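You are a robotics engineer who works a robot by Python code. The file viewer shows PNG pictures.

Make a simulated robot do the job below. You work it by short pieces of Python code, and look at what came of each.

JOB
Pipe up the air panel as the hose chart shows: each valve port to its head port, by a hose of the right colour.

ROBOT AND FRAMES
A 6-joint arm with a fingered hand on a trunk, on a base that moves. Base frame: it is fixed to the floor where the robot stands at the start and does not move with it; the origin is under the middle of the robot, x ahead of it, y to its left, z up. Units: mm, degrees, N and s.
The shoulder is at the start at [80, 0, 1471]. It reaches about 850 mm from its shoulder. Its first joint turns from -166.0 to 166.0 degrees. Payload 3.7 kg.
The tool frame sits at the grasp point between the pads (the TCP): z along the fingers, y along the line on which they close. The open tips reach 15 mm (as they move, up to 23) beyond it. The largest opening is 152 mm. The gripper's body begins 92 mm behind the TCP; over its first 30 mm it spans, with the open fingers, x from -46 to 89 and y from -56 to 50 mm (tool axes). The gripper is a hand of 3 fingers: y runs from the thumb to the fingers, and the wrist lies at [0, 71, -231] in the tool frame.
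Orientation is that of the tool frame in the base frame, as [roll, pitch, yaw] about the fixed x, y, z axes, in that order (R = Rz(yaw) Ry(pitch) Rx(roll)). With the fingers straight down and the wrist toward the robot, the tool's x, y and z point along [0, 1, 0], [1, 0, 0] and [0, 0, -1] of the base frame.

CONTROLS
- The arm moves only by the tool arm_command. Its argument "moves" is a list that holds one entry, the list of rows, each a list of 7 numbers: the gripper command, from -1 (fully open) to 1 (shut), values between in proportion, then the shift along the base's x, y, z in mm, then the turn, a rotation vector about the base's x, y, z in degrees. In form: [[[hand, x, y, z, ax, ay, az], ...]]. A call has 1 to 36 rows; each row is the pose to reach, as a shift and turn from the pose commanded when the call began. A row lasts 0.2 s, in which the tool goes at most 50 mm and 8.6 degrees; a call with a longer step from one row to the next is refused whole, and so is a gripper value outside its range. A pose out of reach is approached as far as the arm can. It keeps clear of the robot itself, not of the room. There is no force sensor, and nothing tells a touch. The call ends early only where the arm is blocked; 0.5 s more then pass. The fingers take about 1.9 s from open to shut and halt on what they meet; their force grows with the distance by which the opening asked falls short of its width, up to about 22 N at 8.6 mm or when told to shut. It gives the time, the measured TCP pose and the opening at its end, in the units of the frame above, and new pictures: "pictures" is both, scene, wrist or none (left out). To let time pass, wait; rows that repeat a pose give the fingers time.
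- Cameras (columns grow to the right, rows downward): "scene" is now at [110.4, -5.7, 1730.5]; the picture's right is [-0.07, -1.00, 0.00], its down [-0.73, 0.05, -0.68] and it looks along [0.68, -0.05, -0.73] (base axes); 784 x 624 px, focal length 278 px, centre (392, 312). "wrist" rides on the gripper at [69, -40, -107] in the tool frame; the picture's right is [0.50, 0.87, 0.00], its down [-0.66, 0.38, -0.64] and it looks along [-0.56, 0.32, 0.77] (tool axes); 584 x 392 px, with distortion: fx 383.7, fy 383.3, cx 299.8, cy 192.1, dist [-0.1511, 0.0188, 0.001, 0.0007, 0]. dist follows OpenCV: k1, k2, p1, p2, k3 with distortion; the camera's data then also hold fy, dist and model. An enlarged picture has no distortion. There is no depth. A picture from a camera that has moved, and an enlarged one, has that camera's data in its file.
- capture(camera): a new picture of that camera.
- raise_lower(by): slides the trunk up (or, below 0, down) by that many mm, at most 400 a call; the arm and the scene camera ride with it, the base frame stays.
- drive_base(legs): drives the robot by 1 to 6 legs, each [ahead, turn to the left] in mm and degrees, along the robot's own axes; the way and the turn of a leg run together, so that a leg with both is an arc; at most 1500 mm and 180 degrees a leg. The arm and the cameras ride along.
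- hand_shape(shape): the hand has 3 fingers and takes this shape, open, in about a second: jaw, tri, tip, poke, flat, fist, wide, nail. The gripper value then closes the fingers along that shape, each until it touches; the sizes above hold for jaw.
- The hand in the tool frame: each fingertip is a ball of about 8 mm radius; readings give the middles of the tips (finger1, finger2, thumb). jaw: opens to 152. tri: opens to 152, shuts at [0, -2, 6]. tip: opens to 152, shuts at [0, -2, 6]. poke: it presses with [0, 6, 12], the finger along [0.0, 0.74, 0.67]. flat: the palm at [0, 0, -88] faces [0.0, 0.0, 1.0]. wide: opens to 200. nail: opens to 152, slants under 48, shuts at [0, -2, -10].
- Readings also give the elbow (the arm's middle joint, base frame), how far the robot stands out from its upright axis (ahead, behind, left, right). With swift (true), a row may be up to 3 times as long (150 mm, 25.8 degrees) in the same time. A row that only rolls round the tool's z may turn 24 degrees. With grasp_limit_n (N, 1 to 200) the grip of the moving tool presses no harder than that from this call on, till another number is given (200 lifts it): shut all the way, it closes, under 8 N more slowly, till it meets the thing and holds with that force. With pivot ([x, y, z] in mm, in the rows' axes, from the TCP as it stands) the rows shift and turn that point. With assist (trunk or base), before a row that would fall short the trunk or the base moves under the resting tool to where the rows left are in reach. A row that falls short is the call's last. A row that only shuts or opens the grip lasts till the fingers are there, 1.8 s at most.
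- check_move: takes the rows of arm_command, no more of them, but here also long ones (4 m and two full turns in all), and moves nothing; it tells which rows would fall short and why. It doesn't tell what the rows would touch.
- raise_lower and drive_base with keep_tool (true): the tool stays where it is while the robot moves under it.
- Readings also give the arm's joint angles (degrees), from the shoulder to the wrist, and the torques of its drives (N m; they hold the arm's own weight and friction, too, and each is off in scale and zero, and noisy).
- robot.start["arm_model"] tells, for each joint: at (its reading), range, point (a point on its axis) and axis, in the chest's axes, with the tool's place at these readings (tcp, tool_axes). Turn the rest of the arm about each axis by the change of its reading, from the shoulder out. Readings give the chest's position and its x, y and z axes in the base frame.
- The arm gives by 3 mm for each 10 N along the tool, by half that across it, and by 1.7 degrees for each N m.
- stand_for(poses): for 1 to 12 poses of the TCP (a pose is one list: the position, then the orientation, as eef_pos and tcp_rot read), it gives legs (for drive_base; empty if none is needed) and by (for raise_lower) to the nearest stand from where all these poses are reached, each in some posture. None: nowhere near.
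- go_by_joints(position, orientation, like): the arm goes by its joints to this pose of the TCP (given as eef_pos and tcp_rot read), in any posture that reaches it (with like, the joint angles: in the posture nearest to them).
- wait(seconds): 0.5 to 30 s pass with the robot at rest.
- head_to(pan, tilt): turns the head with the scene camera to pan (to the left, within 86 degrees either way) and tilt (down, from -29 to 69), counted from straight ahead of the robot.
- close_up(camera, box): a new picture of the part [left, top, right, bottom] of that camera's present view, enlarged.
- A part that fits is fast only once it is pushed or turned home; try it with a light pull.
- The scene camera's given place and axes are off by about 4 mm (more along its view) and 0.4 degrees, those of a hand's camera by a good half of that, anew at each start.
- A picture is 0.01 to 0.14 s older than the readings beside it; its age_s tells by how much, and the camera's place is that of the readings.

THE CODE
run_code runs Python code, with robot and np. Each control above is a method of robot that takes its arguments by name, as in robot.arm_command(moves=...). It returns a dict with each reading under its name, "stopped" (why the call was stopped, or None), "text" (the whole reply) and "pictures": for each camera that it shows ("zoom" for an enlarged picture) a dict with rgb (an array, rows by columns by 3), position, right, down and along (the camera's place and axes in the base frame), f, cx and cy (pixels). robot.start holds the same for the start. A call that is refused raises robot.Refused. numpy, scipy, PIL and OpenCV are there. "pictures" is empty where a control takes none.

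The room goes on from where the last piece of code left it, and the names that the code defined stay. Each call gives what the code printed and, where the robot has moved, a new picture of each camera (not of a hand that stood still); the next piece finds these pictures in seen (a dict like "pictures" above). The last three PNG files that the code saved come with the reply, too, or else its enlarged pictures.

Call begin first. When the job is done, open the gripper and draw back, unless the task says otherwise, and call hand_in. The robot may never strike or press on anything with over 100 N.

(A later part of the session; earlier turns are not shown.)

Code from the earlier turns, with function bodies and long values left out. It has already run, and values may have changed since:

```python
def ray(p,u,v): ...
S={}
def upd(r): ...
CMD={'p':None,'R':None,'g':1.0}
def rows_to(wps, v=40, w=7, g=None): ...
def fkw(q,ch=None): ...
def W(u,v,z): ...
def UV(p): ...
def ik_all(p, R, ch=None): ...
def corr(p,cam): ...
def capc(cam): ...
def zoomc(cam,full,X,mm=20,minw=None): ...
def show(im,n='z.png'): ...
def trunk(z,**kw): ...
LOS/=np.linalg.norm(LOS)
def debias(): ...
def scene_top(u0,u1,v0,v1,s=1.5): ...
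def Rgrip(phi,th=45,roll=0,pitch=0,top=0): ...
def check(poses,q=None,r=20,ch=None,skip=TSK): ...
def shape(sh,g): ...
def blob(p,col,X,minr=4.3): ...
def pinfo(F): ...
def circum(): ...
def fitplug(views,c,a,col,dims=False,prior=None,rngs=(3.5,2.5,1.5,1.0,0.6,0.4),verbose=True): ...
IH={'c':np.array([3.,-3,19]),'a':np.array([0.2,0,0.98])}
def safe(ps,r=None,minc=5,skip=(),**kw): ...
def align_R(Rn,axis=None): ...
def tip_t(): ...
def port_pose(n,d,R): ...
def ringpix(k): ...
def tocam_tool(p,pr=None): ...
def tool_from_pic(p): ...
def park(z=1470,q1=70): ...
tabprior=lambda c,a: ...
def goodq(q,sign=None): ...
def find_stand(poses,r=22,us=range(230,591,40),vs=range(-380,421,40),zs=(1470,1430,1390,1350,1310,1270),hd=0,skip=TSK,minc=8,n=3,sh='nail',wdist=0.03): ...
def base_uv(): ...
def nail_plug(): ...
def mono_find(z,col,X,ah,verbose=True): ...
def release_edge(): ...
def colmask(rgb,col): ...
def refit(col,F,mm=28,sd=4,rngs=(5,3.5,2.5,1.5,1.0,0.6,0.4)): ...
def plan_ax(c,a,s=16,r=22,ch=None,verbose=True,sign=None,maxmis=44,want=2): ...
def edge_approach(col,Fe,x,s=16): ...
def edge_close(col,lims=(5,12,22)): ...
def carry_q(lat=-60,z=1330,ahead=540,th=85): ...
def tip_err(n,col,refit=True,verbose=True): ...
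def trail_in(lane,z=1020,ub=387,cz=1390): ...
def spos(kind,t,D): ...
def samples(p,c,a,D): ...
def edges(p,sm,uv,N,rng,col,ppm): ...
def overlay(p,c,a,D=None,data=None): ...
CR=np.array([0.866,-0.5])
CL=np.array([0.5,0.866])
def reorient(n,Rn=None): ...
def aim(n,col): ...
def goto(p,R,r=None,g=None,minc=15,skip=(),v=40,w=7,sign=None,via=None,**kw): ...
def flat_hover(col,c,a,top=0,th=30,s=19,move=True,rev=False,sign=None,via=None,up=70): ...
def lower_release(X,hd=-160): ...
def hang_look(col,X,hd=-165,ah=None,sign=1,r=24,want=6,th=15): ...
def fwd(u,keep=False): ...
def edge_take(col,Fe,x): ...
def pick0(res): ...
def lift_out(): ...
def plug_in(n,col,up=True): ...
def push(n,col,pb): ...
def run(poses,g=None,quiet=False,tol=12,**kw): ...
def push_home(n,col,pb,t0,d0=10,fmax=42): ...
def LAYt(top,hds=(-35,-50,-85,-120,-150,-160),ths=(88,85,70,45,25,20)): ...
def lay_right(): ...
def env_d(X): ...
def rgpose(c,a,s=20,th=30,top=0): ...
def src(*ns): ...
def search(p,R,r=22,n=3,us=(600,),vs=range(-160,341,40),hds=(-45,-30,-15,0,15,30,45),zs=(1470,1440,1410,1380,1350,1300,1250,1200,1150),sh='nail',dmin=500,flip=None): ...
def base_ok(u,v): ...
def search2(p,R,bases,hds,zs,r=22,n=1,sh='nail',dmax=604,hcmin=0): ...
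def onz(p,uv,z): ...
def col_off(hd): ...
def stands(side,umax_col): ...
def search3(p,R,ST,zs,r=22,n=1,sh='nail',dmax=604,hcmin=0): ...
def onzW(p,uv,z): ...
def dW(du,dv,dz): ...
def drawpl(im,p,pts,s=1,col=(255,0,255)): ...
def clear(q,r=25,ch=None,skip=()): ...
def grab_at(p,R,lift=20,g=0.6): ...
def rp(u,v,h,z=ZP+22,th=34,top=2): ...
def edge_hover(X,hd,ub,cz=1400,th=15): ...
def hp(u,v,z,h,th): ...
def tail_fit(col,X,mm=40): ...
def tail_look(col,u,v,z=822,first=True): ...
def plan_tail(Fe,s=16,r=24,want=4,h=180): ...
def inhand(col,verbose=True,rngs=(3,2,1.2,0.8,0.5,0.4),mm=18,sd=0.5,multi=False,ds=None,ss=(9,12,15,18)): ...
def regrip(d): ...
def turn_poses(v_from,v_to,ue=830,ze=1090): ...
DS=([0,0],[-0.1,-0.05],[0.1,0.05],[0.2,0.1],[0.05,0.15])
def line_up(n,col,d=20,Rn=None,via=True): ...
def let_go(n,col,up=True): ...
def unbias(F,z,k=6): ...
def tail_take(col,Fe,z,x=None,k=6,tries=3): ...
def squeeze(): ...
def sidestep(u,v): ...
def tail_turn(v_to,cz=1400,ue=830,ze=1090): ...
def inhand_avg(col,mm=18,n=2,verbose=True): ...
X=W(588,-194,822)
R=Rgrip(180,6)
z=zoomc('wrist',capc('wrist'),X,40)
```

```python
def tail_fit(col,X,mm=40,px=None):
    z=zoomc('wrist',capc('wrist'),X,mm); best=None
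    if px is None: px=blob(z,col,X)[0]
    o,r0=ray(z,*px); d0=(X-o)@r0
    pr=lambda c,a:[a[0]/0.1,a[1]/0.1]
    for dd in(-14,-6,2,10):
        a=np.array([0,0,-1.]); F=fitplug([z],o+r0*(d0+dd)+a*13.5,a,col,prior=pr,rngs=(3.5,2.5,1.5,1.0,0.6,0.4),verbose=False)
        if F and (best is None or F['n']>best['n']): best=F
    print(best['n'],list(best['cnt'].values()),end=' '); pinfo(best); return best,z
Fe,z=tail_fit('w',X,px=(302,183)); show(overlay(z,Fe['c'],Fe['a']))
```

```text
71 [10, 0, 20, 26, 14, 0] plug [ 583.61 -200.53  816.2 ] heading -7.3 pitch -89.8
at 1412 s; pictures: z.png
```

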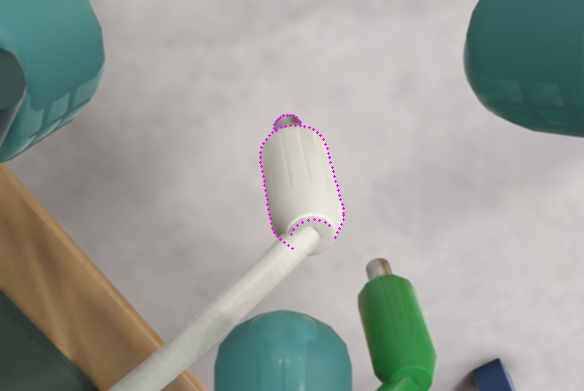

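```python
ok=tail_take('w',Fe,z,k=3)
```

```text
th 0 clear 16.5 mid [[7, -14, 97, -35, -61, -116]]
67 [1, 0, 20, 22, 15, 0] plug [ 584.15 -200.81  819.92] heading 49.0 pitch -87.4
F [-1.02  0.84  1.79]
in hand tip [-3.44  1.14 35.61] a [-0.085, 0.007, 0.996] s 17.3 w 8.1 cc [-0.15  2.44] 32 [4, 0, 10, 1, 11, 0]
regrip [1.63 2.25 1.63]
[[10.7, 6.1, 5.3], [-13.4, 8.2, 6.4], [-0.1, -11.5, 6.7]] 8.1 (array([-1.83,  1.67]), np.float64(13.286257837540575), np.float64(6.133333333333333))
in hand tip [-0.83  1.47 34.74] a [0.059, 0.033, 0.998] s 16.7 w 8.1 cc [-1.83  1.67] 38 [12, 1, 8, 4, 10, 0]
regrip [-1.5   1.28  1.05]
[[11.4, 6.4, 5.4], [-12.6, 7.0, 6.2], [0.0, -12.2, 6.0]] 10.2 (array([-0.74,  1.05]), np.float64(13.268619205136305), np.float64(5.866666666666667))
in hand tip [ 0.15  1.57 34.76] a [0.05, 0.045, 0.998] s 17.0 w 10.2 cc [-0.74  1.05] 40 [11, 1, 7, 3, 12, 0]
OK
at 1430 s; pictures: scene, wrist, z.png
```

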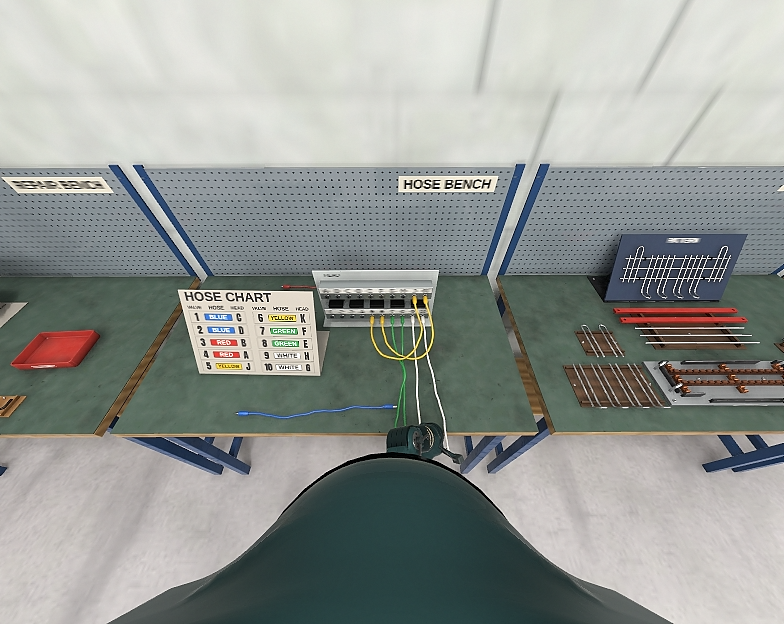

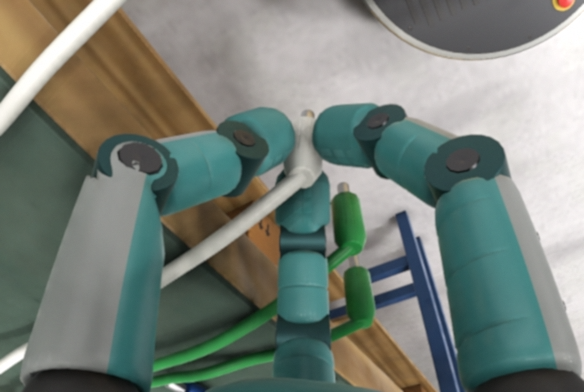

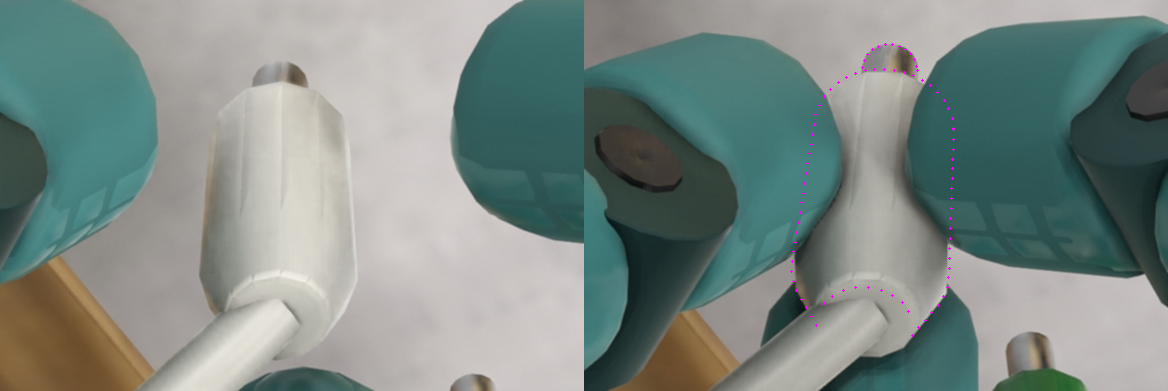

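```python
squeeze(); tail_turn(-154,ue=820,ze=1095)
e,zt=line_up('H','w'); zt=inhand_avg('w'); show(overlay(zt,IH['c'],IH['a']))
```

```text
[[11.6, 5.8, 4.9], [-10.9, 5.7, 5.2], [0.2, -10.3, 5.4]] 10.2
10.2
in hand tip [-0.34  0.83 33.74] a [0.023, 0.017, 1.0] s 16.7 w 10.2 cc [-0.55  1.03] 37 [13, 0, 5, 2, 12, 0]
in hand tip [-0.06  0.71 33.48] a [0.034, 0.012, 0.999] s 16.5 w 10.2 cc [-0.55  1.03] 40 [12, 0, 10, 2, 15, 0]
rings ['H', 'G'] tip - port [-19.36   0.11  -0.42] heading 0.2 pitch 0.4
avg tip [-0.27  0.79 33.56] a [0.027, 0.016, 1.0] scores [62, 61, 61, 60, 59] spread [0.11 0.04 0.14]
at 1450 s; pictures: scene, wrist, z.png
```

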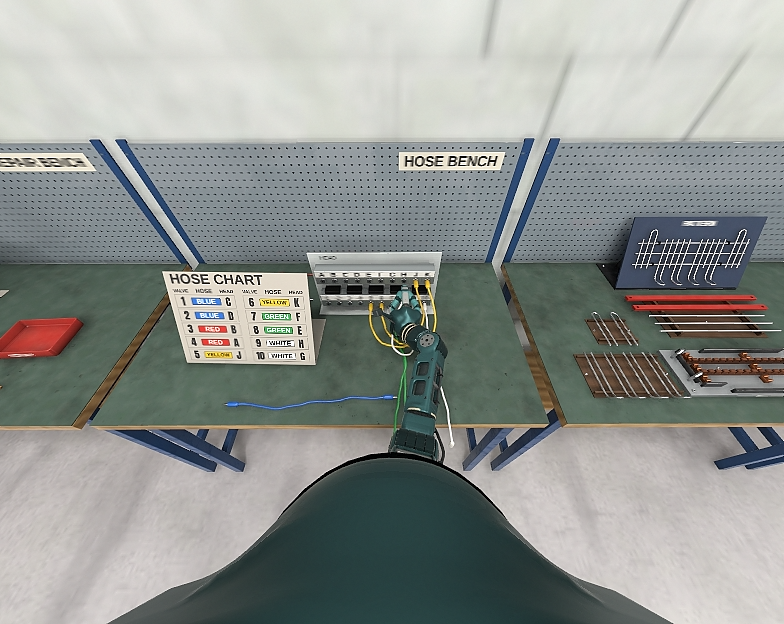

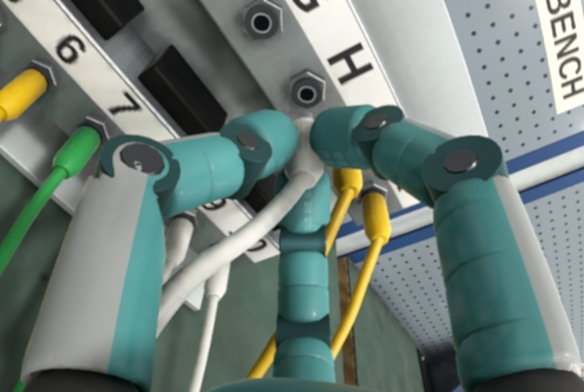

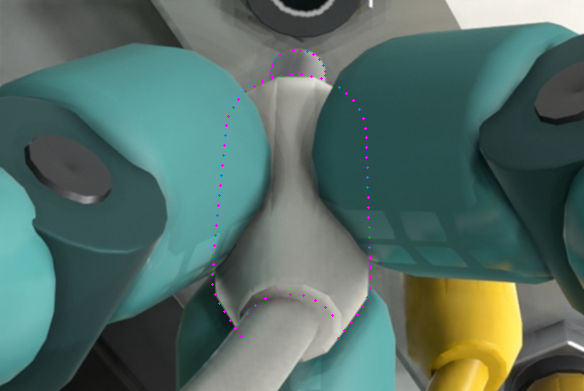

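```python
ok=plug_in('H','w')
```

```text
rings ['H', 'G'] tip - port [-9.26 -0.48 -0.39] heading -0.3 pitch 0.1
rings ['H', 'G'] tip - port [-9.35  0.54 -0.6 ] heading -0.3 pitch 0.1
entry [(0, -3.6), (3, 0.0), (6, -1.8)] tip [ 2.74 -0.07  0.11] F [-1.84  0.01 -1.65]
push [(10, -3, None), (13, -13, 6.3), (16, -17, 7.3), (19, -17, 11.0), (22, -17, 13.5)]
pull F [12.06 -0.74 -1.63] tip [11.36  0.44  0.23]
SEATED
at 1467 s; pictures: scene, wrist, z.png
```

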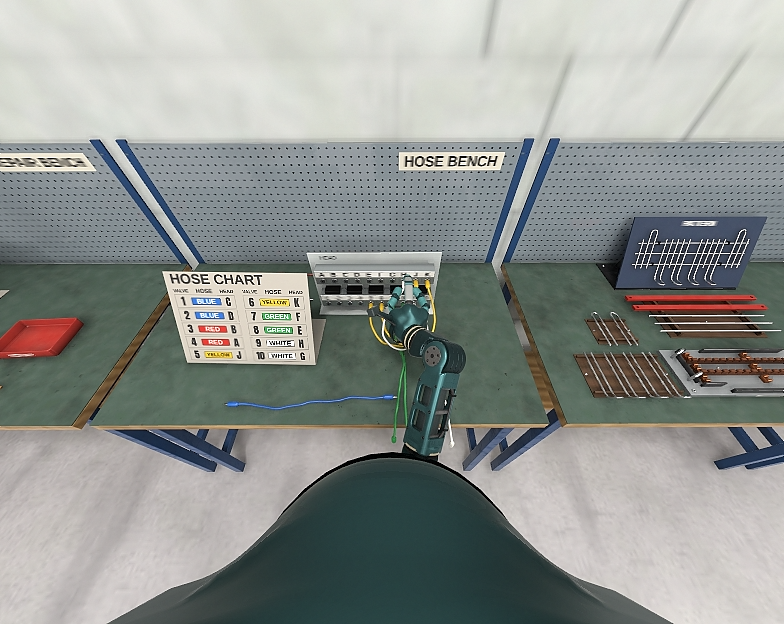

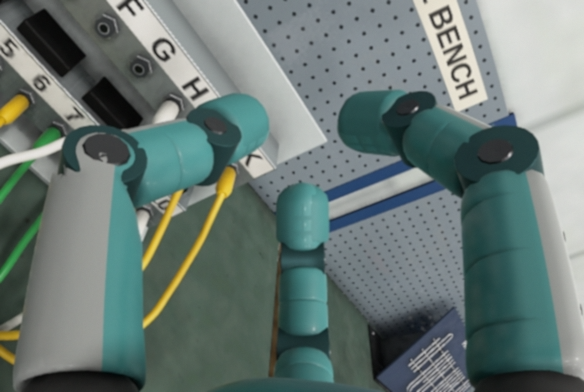

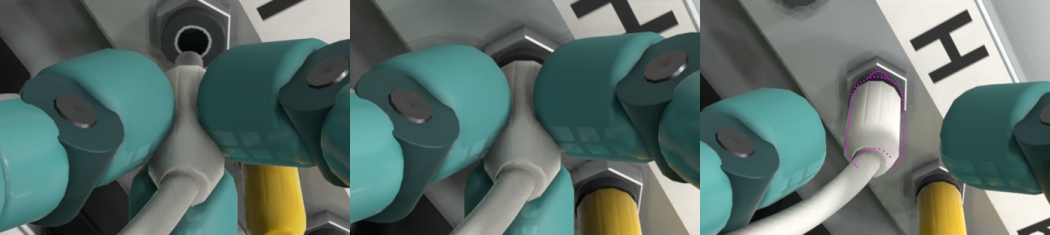

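```python
park(1478,45); f=capc('scene'); zs=corr(robot.close_up(camera='scene',box=[330,275,480,465])['pictures']['zoom'],'scene'); show(zs['rgb'],'arm.png')
```

```text
at 1472 s; pictures: scene, wrist, arm.png
```

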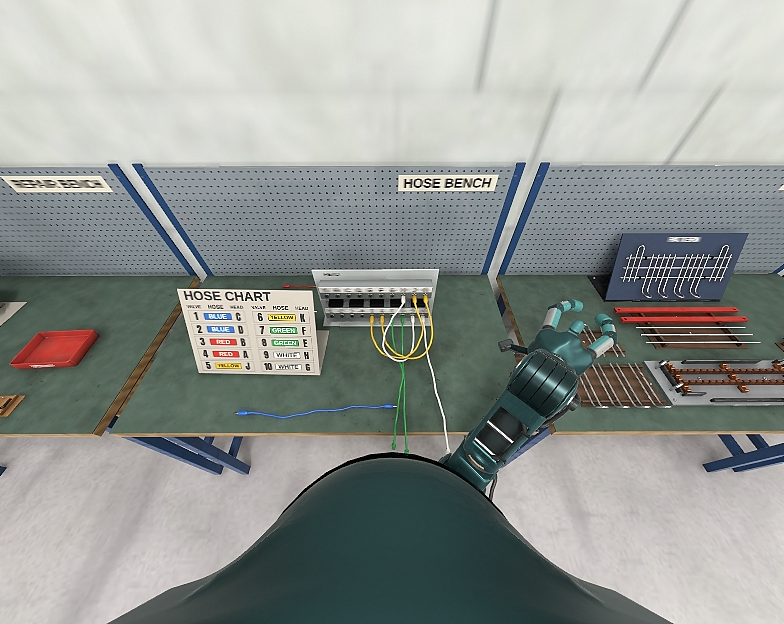

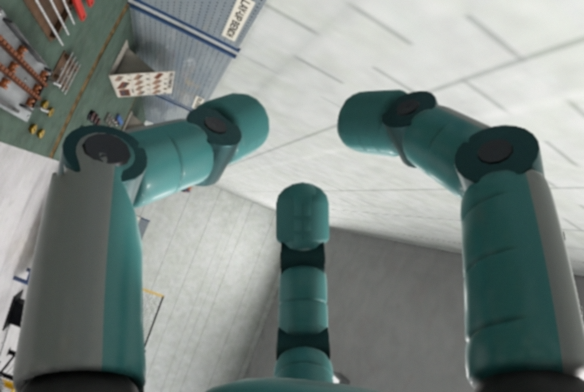

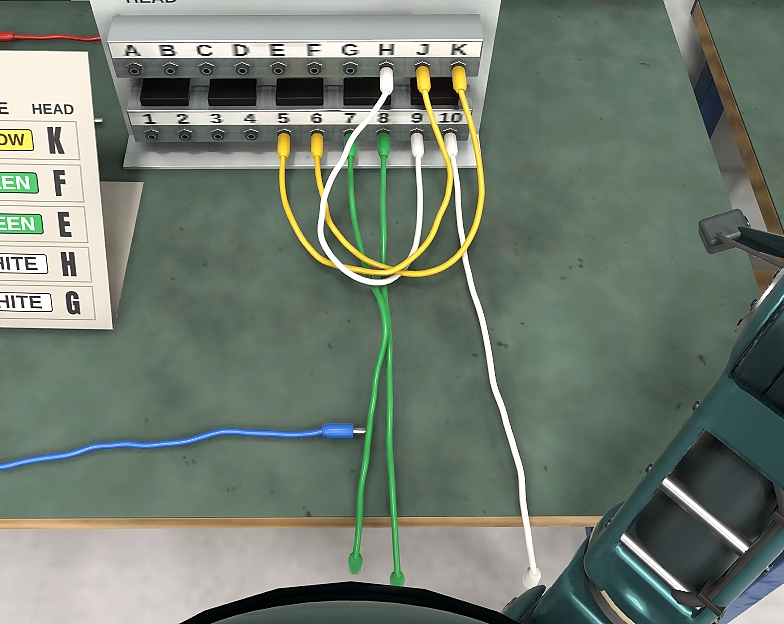

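```python
X=W(590,-266,826); R=Rgrip(180,6); shape('tri',0.3)
goto(X-R@LOS*100+[0,0,35],R,sign=-1,quiet=True,minc=10)
safe(rows_to([(X-R@LOS*85,R)],v=20),r=35,quiet=True); debias(); upd(robot.wait(seconds=0.5)); print(S['joint angles'])
z=zoomc('wrist',capc('wrist'),X,40); show(z['rgb'])
```

```text
[30.9, -6.8, 0.0, 104.6, -22.5, -67.5, -150.2]
at 1481 s; pictures: scene, wrist, z.png
```

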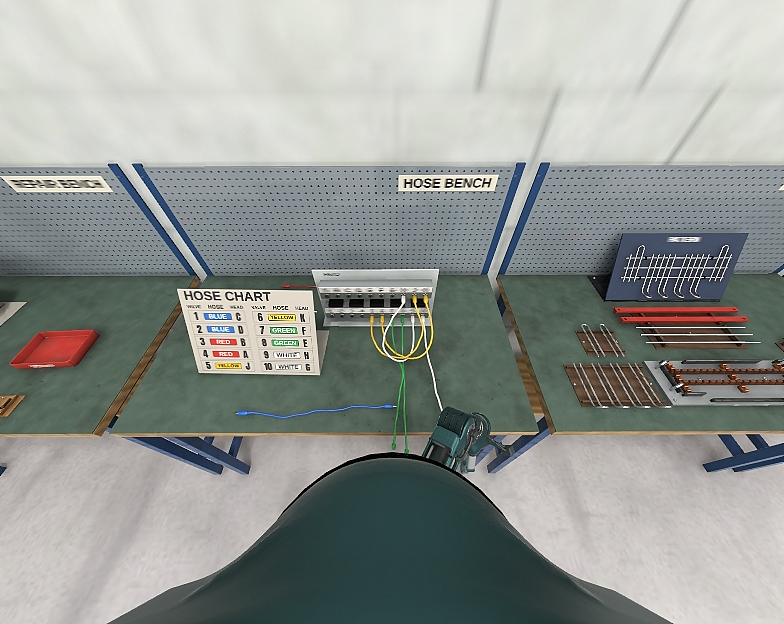

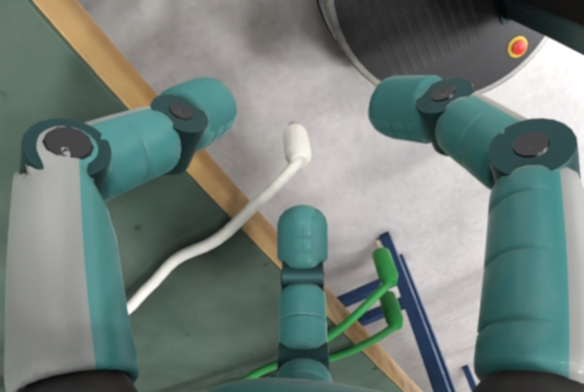

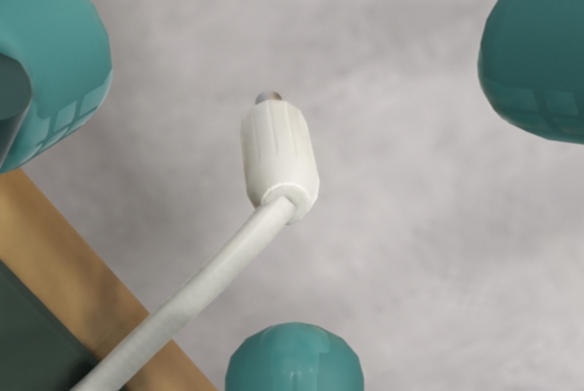

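```python
Fe,z=tail_fit('w',X,px=(279,157))
ok=tail_take('w',Fe,z,k=1)
```

```text
65 [1, 0, 21, 22, 12, 0] plug [ 586.86 -278.    816.76] heading 65.1 pitch -87.6
th 0 clear 13.0 mid [[26, -9, 94, -26, -52, -137]]
66 [1, 0, 21, 23, 12, 0] plug [ 586.52 -276.9   816.79] heading 54.9 pitch -87.6
F [ 0.58  0.16 -0.65]
in hand tip [-6.89 -1.73 29.29] a [-0.223, -0.031, 0.974] s 11.9 w 9.5 cc [-1.1  -0.42] 30 [0, 0, 9, 5, 8, 0]
regrip [ 3.45  0.39 -3.21]
[[10.6, 7.0, 6.0], [-10.7, 7.1, 6.3], [-0.4, -14.0, 6.0]] 10.1 (array([-0.09, -0.78]), np.float64(13.220593259464449), np.float64(6.1000000000000005))
in hand tip [-3.16 -2.12 33.59] a [-0.09, -0.016, 0.996] s 15.6 w 10.1 cc [-0.09 -0.78] 31 [3, 0, 10, 1, 11, 0]
regrip [ 1.87 -0.2   0.1 ]
[[11.6, 6.3, 6.2], [-13.0, 6.6, 6.0], [-0.4, -12.2, 5.5]] 10.4 (array([-0.76,  1.18]), np.float64(13.383147284483602), np.float64(5.8999999999999995))
in hand tip [-2.28  0.95 33.87] a [-0.028, 0.037, 0.999] s 16.0 w 10.4 cc [-0.76  1.18] 35 [3, 0, 9, 3, 11, 0]
OK
at 1499 s; pictures: scene, wrist, z.png
```

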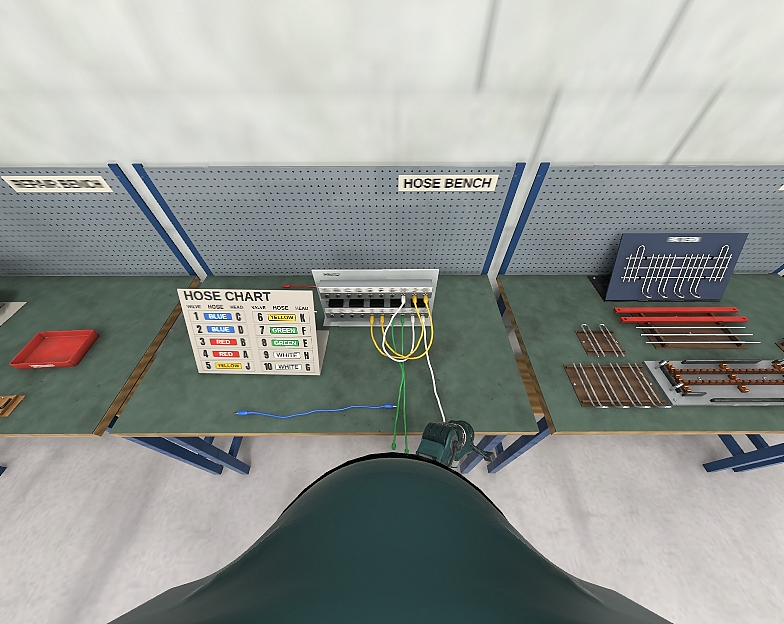

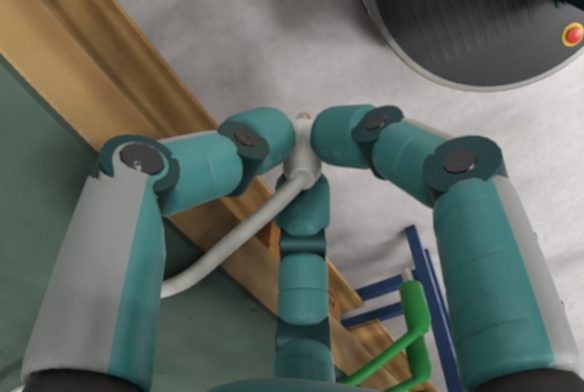

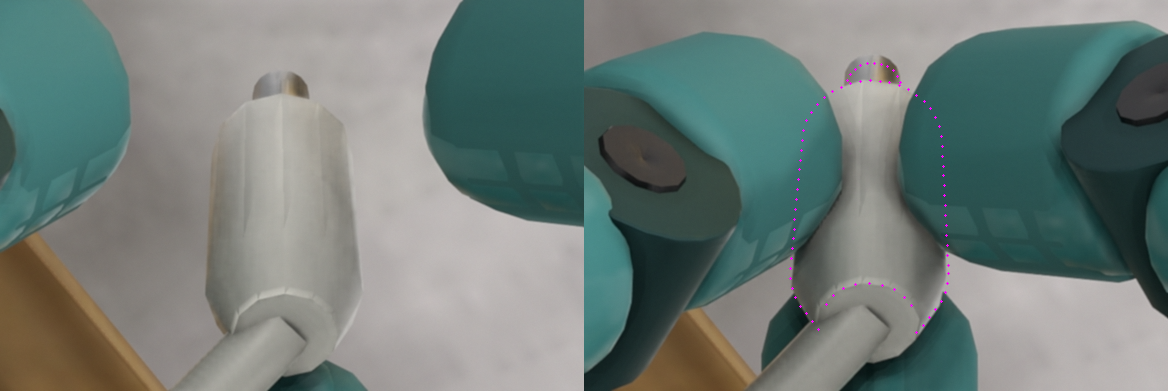

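```python
def line_up(n,col,d=20,Rn=None,via=(45,30)):
    Rn=Rgrip(0,90) if Rn is None else Rn
    inhand(col,multi=True,ds=DS,ss=(11,14,17)); Ri=align_R(Rn)
    wps=([(port_pose(n,d+via[0],Ri)+[0,0,via[1]],Ri)] if via else [])+[(port_pose(n,d,Ri),Ri)]
    safe(rows_to(wps,v=13,w=5),minc=1,quiet=True); debias()
    Fh,zt=inhand(col,multi=True,ds=DS[:3],ss=(11,14,17)); zt=inhand_avg(col,n=1)
    e,_,ks=tip_err(n,col,refit=False); show(overlay(zt,IH['c'],IH['a'])); return e,zt
squeeze(); tail_turn(-140,ue=820,ze=1100)
e,zt=line_up('G','w',via=(8,60))
```

```text
[[9.3, 6.0, 4.5], [-11.7, 7.1, 4.9], [0.3, -11.0, 5.0]] 11.0
11.1
in hand tip [-2.33  0.1  32.93] a [-0.029, -0.026, 0.999] s 16.6 w 11.1 cc [-1.49  1.02] 40 [11, 0, 3, 3, 14, 0]
in hand tip [-2.27  0.65 32.55] a [-0.016, -0.015, 1.0] s 15.9 w 10.8 cc [-1.47  1.36] 34 [8, 0, 7, 1, 13, 0]
avg tip [-2.4   0.76 32.58] a [-0.024, -0.013, 1.0] scores [46, 45, 43, 43] spread [0.19 0.14 0.05]
rings ['G', 'F'] tip - port [-18.45  -2.04   2.05] heading -0.6 pitch 0.5
at 1521 s; pictures: scene, wrist, z.png
```

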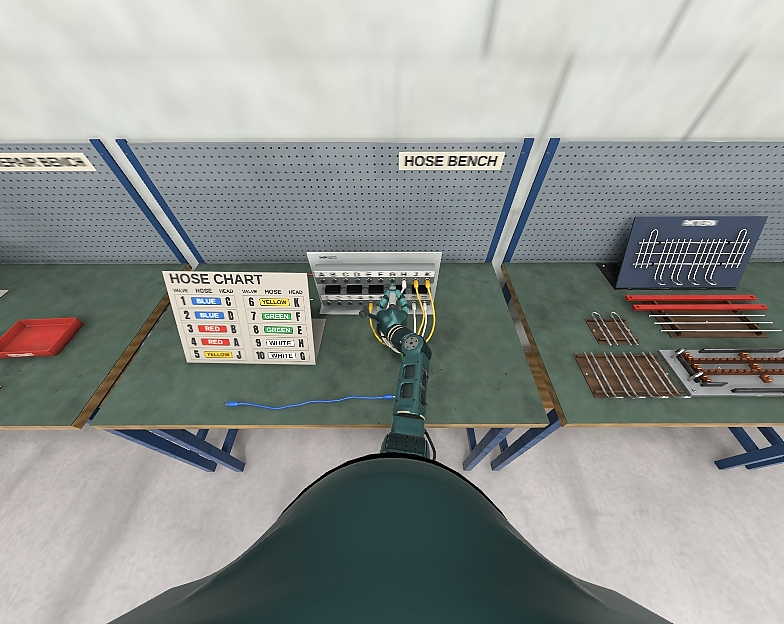

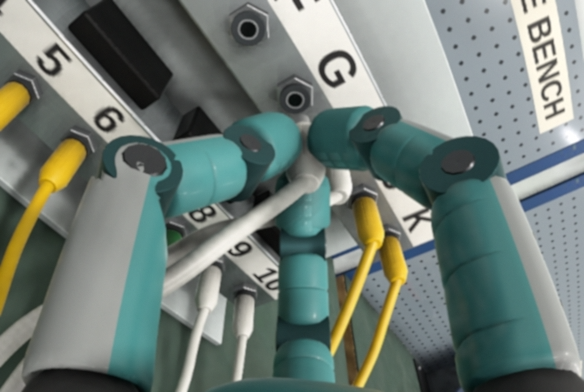

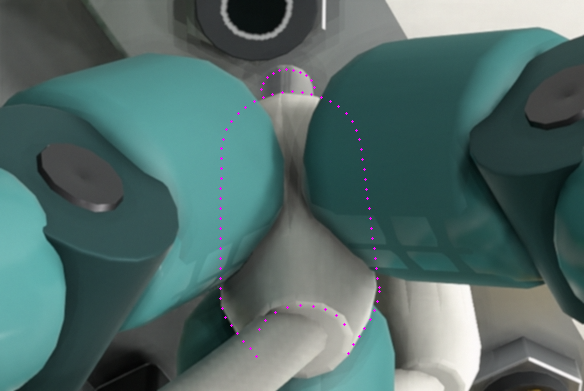

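```python
ok=plug_in('G','w')
```

```text
rings ['G', 'F'] tip - port [-11.3    0.3   -1.33] heading 0.1 pitch 0.2
rings ['G', 'F'] tip - port [-11.14   0.55  -0.04] heading 0.1 pitch 0.1
entry [(0, -5.9), (3, -3.8), (6, -12.9)] tip [2.51 0.08 0.36] F [-12.85  -1.04   2.41]
push [(10, -16, None), (13, -18, 6.2), (16, -21, 6.8), (19, -21, 10.6), (22, -28, 11.5), (25, -33, 11.8)]
pull F [2.41 0.36 2.95] tip [11.07  0.38  0.1 ]
SEATED
at 1540 s; pictures: scene, wrist, z.png
```

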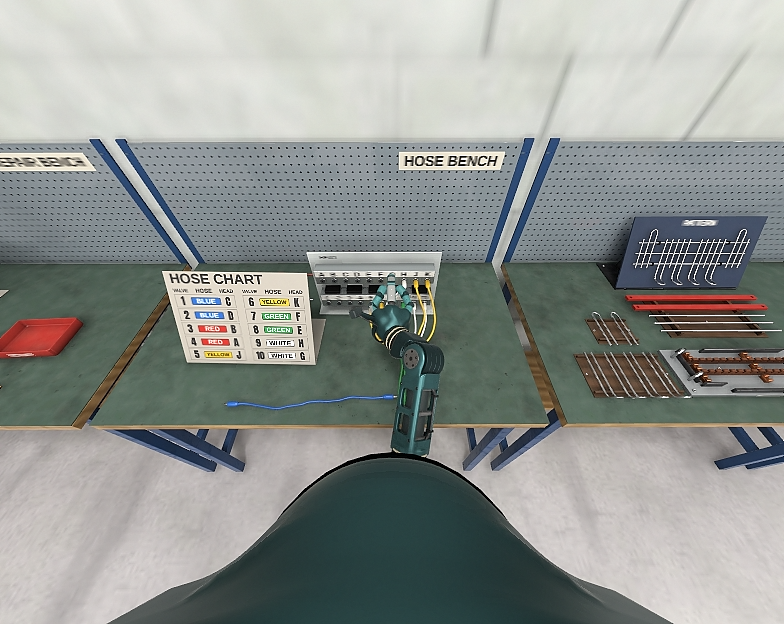

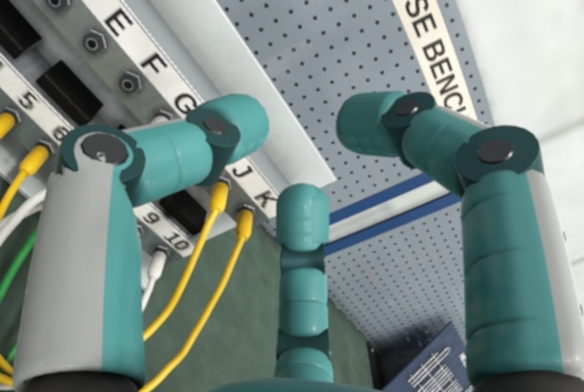

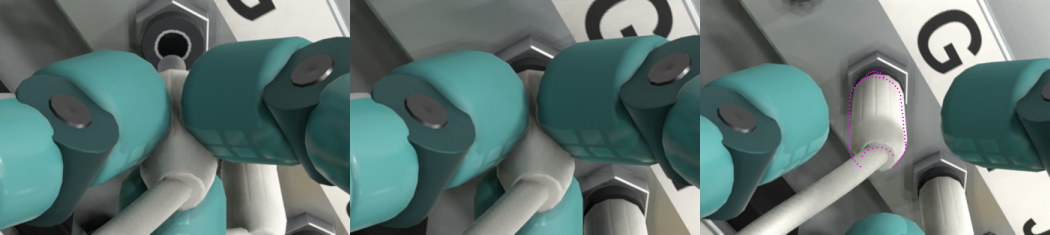

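```python
park(1478,45); f=capc('scene'); zs=corr(robot.close_up(camera='scene',box=[330,275,480,465])['pictures']['zoom'],'scene'); show(zs['rgb'],'arm.png')
Fe,z=tail_look('g',602,-113,z=830); show(overlay(z,Fe['c'],Fe['a'])); x=plan_tail(unbias(Fe,z,4))
```

```text
58 [8, 1, 11, 21, 12, 0] plug [ 595.79 -111.78  816.55] heading -86.5 pitch -89.0
th 0 clear 6.0 mid [[-16, -11, 95, -40, -76, -98]]
at 1554 s; pictures: scene, wrist, arm.png, z.png
```

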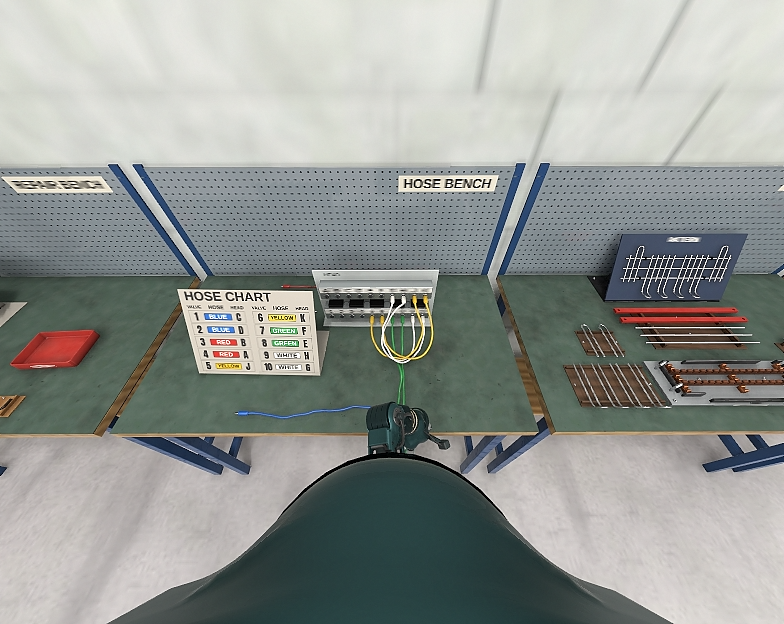

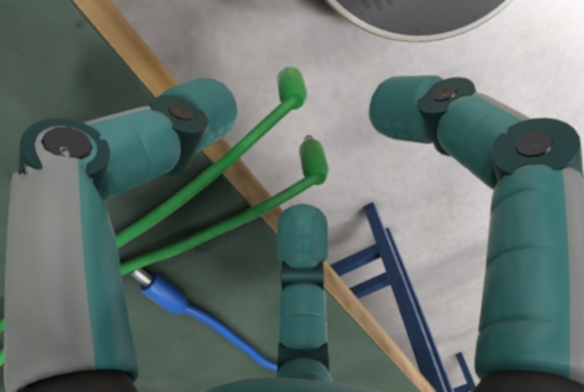

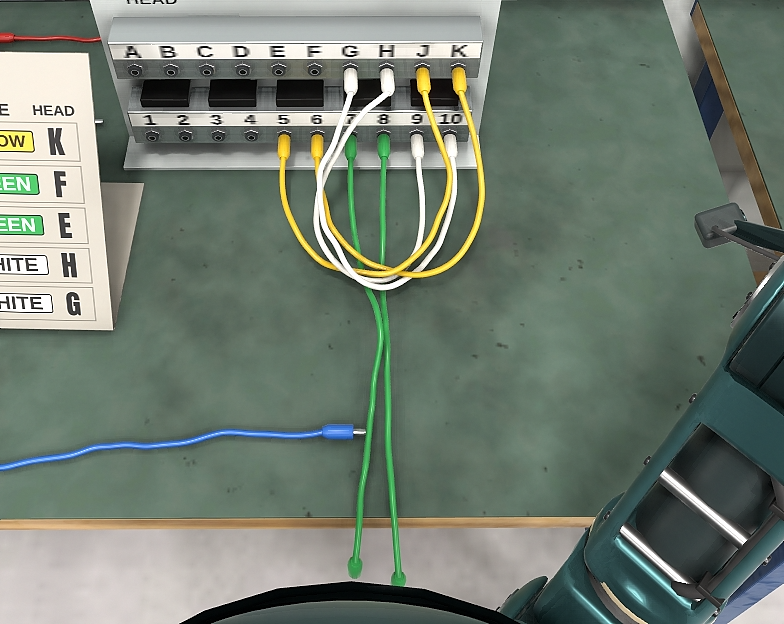

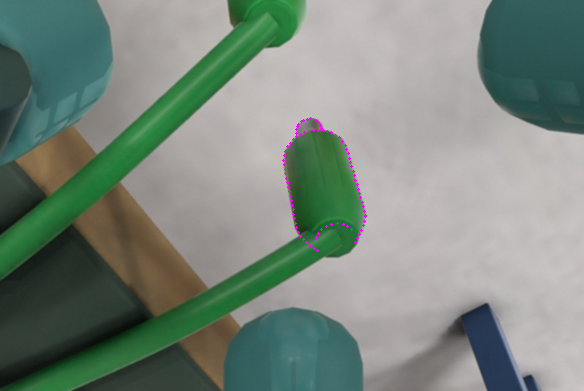

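```python
ok=tail_take('g',Fe,z,x=x,k=5)
```

```text
44 [9, 0, 6, 14, 8, 0] plug [ 597.84 -114.21  816.3 ] heading 109.4 pitch -90.0
F [-0.17  0.81  4.1 ]
in hand tip [ 9.74 -0.44 30.87] a [0.206, 0.011, 0.978] s 13.2 w 10.4 cc [ 4.08 -1.5 ] 30 [0, 0, 0, 14, 9, 0]
regrip [ 1.11 -1.18 -2.06]
[[10.9, 6.0, 6.2], [-11.6, 6.3, 6.1], [0.3, -13.8, 6.3]] 10.1 (array([-0.44, -0.67]), np.float64(13.154886075425148), np.float64(6.2))
in hand tip [-5.61 -2.28 29.54] a [-0.189, -0.035, 0.981] s 11.8 w 10.1 cc [-0.44 -0.67] 31 [5, 0, 0, 11, 7, 0]
regrip [ 3.47  0.26 -3.35]
[[11.5, 7.8, 5.3], [-9.9, 5.9, 6.1], [-0.5, -13.3, 5.9]] 10.2 (array([ 1.45, -0.45]), np.float64(13.001334804670126), np.float64(5.766666666666666))
in hand tip [ 0.94  0.12 32.3 ] a [-0.005, 0.037, 0.999] s 14.6 w 10.2 cc [ 1.45 -0.45] 27 [10, 0, 0, 2, 7, 0]
OK
at 1573 s; pictures: scene, wrist, z.png
```

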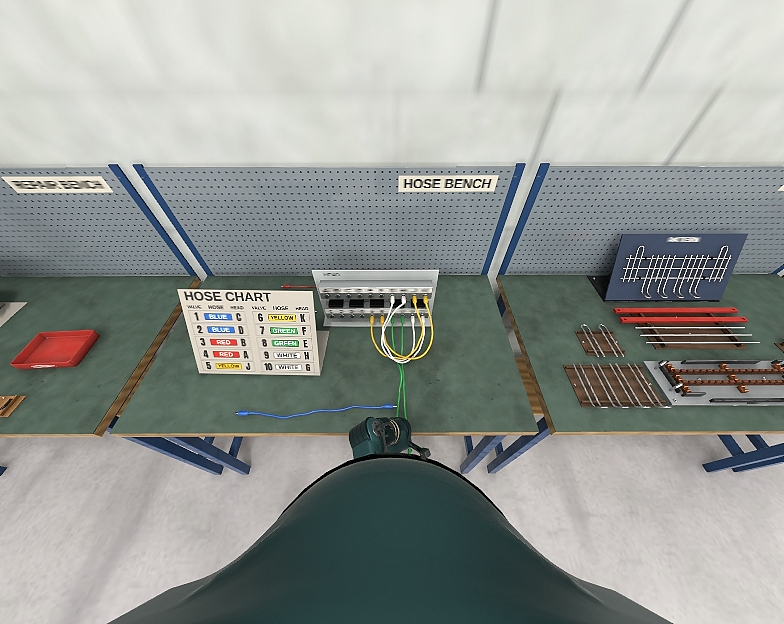

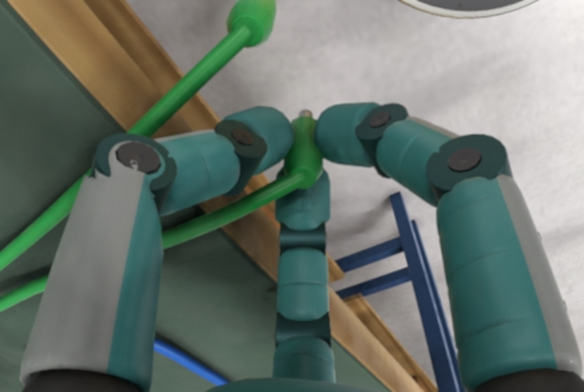

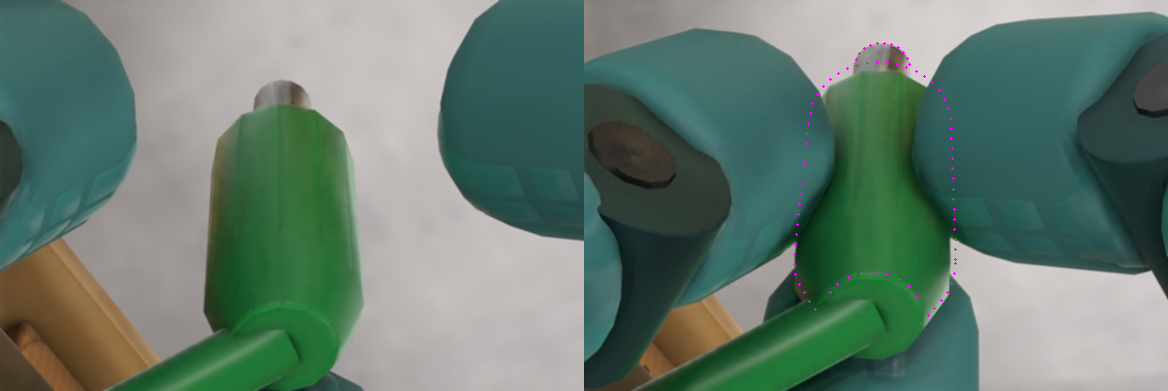

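```python
squeeze(); tail_turn(-20,ue=820,ze=1100)
f=capc('scene'); zs=corr(robot.close_up(camera='scene',box=[330,275,480,465])['pictures']['zoom'],'scene'); show(zs['rgb'],'arm.png')
```

```text
[[10.8, 6.4, 4.4], [-8.6, 5.3, 6.2], [-0.5, -11.6, 4.8]] 10.5
Traceback (most recent call last):
  File "code204", line 1, in <module>
    squeeze(); tail_turn(-20,ue=820,ze=1100)
               ~~~~~~~~~^^^^^^^^^^^^^^^^^^^^
  File "code189", line 4, in tail_turn
    TP=turn_poses(vf,v_to,ue,ze); safe(rows_to(TP,v=15,w=5),r=14,quiet=True); print(S['grip_width'])
                                  ~~~~^^^^^^^^^^^^^^^^^^^^^^^^^^^^^^^^^^^^^^
  File "code61", line 4, in safe
    if ck['err']>1 or ck['clear'][0]<minc or ck['jump']>25: raise RuntimeError(str(ck))
                                                            ^^^^^^^^^^^^^^^^^^^^^^^^^^^
RuntimeError: {'q': [-7, -8, 106, -133, 39, -164], 'margin': 0.0, 'err': 187.6, 'clear': (68.4, 'tip', 'table'), 'jump': 108.3}
at 1578 s; pictures: scene, wrist
```

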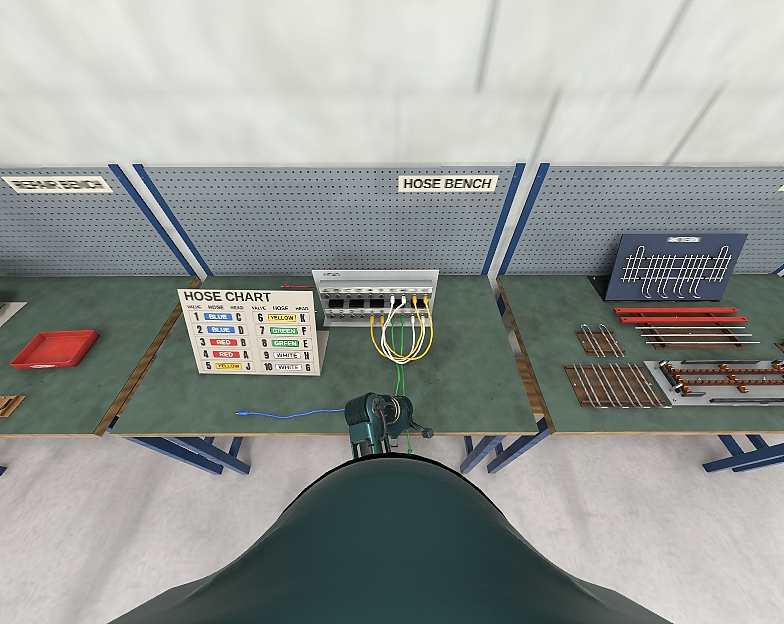

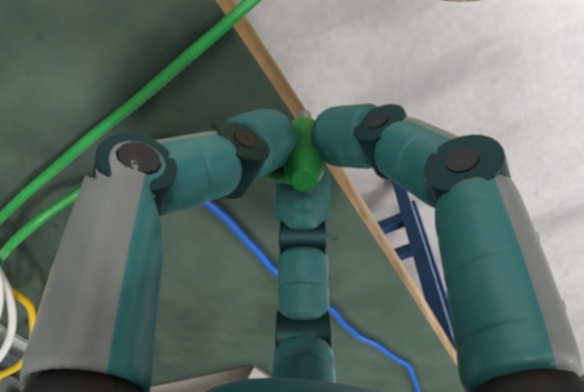

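```python
def turn_poses(v_from,v_to,ue=830,ze=1090):
    pa=W(650,v_from,950); pb=W(ue,v_to,ze)
    qa=[q for q in ik_all(pa,Rgrip(180,0)) if abs(q[0])<100 and q[5]<0][0]; qb=[q for q in ik_all(pb,Rgrip(0,90)) if abs(q[0])<100 and q[5]<0][0]; out=[]
    for t in np.linspace(0,1,9):
        p,R=fkw(qa+(qb-qa)*t); pl=pa+(pb-pa)*t; out.append((pl+0.5*(p-pl)*np.array([1,1,0])+[0,0,25*np.sin(np.pi*t)],R))
    return out
TP=turn_poses(UV(CMD['p'])[1],-30,820,1100); print(check(rows_to(TP,v=15,w=5),r=14))
safe(rows_to(TP,v=15,w=5),r=14,quiet=True); print(S['grip_width']); trunk(1400,keep_tool=True)
f=capc('scene'); zs=corr(robot.close_up(camera='scene',box=[330,265,480,455])['pictures']['zoom'],'scene'); show(zs['rgb'],'arm.png')
```

```text
{'q': [-5, -8, 106, 49, -41, 14], 'margin': 22.9, 'err': 0.0, 'clear': (114.4, 'j2', 'table'), 'jump': 4.1}
10.5
at 1590 s; pictures: scene, wrist, arm.png
```

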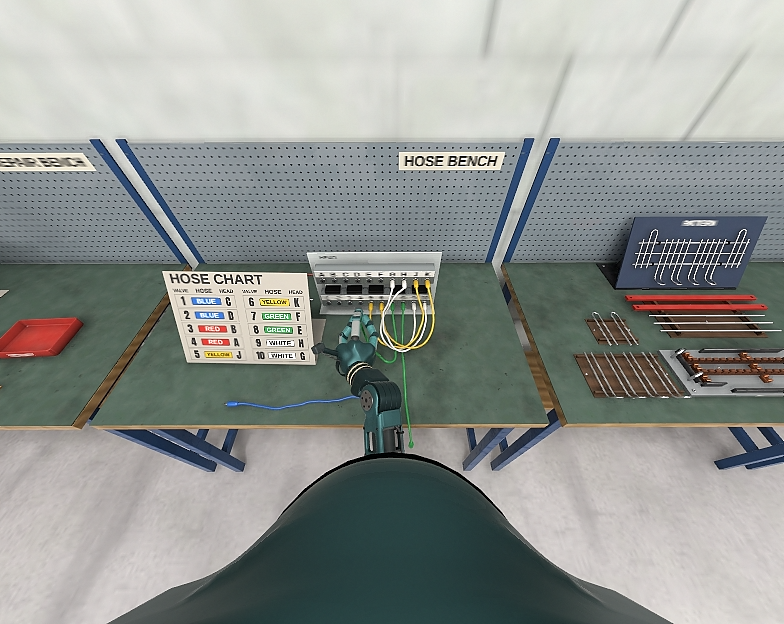

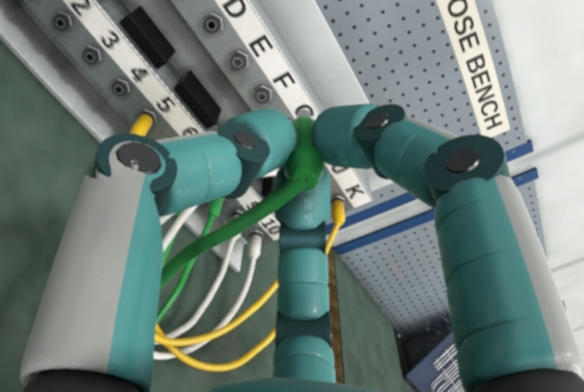

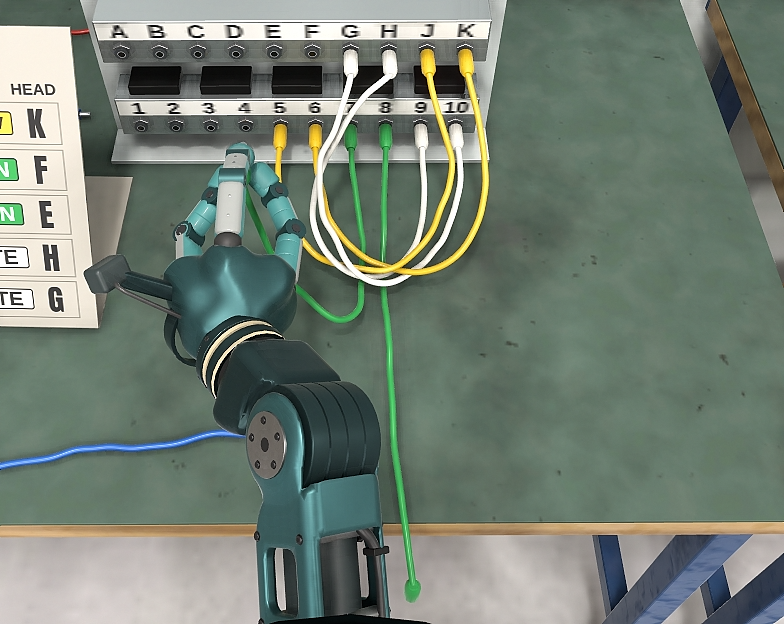

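```python
e,zt=line_up('F','g',via=(8,55))
```

```text
in hand tip [ 2.97 -1.65 28.64] a [0.098, -0.002, 0.995] s 11.6 w 10.5 cc [ 1.45 -0.28] 34 [11, 2, 6, 4, 5, 0]
in hand tip [ 1.72 -1.22 29.45] a [0.036, 0.001, 0.999] s 12.3 w 10.5 cc [ 1.45 -0.28] 29 [10, 0, 7, 4, 5, 0]
avg tip [ 1.75 -1.28 29.38] a [0.037, -0.003, 0.999] scores [41] spread [0. 0. 0.]
rings ['F', 'E', 'b4'] tip - port [-19.06  -0.02   0.35] heading -1.9 pitch -3.0
at 1594 s; pictures: scene, wrist, z.png
```

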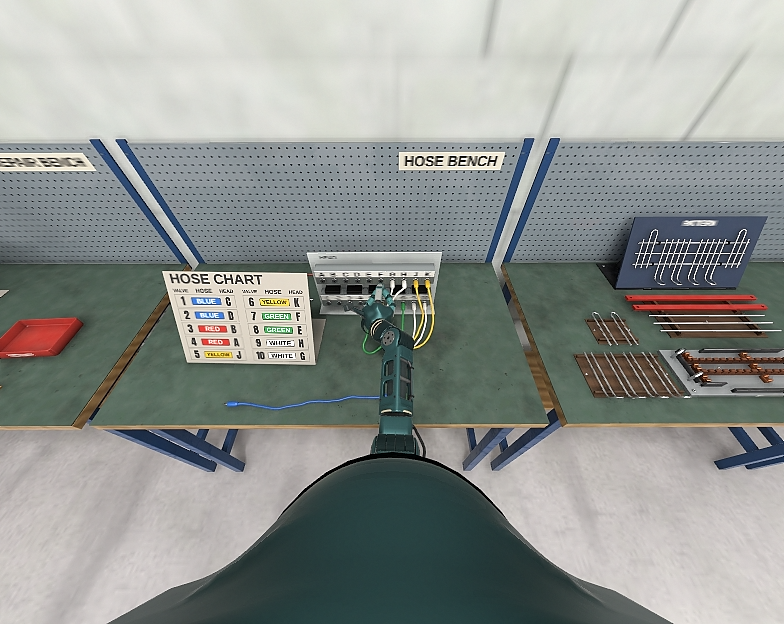

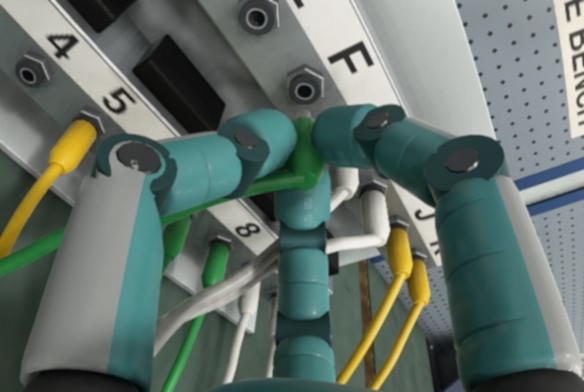

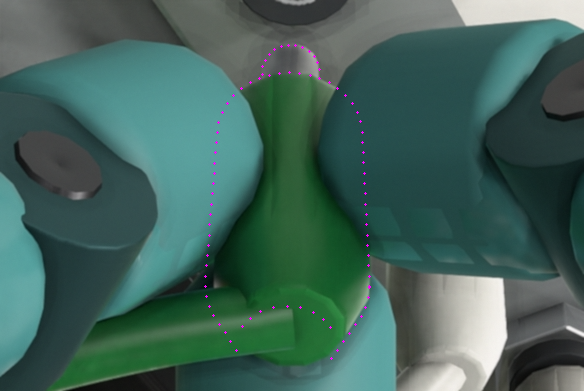

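```python
def setih(tip,a):
    a=np.array(list(a)+[1.]); a/=np.linalg.norm(a); IH['a']=a; IH['c']=np.array(tip,float)-12*a
setih([1.35,-0.75,30.4],[0.018,0.012])
ok=plug_in('F','g')
```

```text
rings ['F', 'E', 'b4'] tip - port [-11.37  -0.52  -0.7 ] heading 0.2 pitch -0.3
rings ['F', 'E', 'b4'] tip - port [-11.48   0.31  -0.32] heading 0.2 pitch -0.3
entry [(0, -2.0), (3, -3.1), (6, -7.9)] tip [2.28 0.23 0.15] F [-7.85 -0.72  1.4 ]
push [(10, -13, None), (13, -15, 6.6), (16, -18, 7.1), (19, -17, 11.5), (22, -22, 11.9)]
pull F [ 7.76  1.01 -1.37] tip [10.77  0.49  0.63]
SEATED
at 1612 s; pictures: scene, wrist, z.png
```

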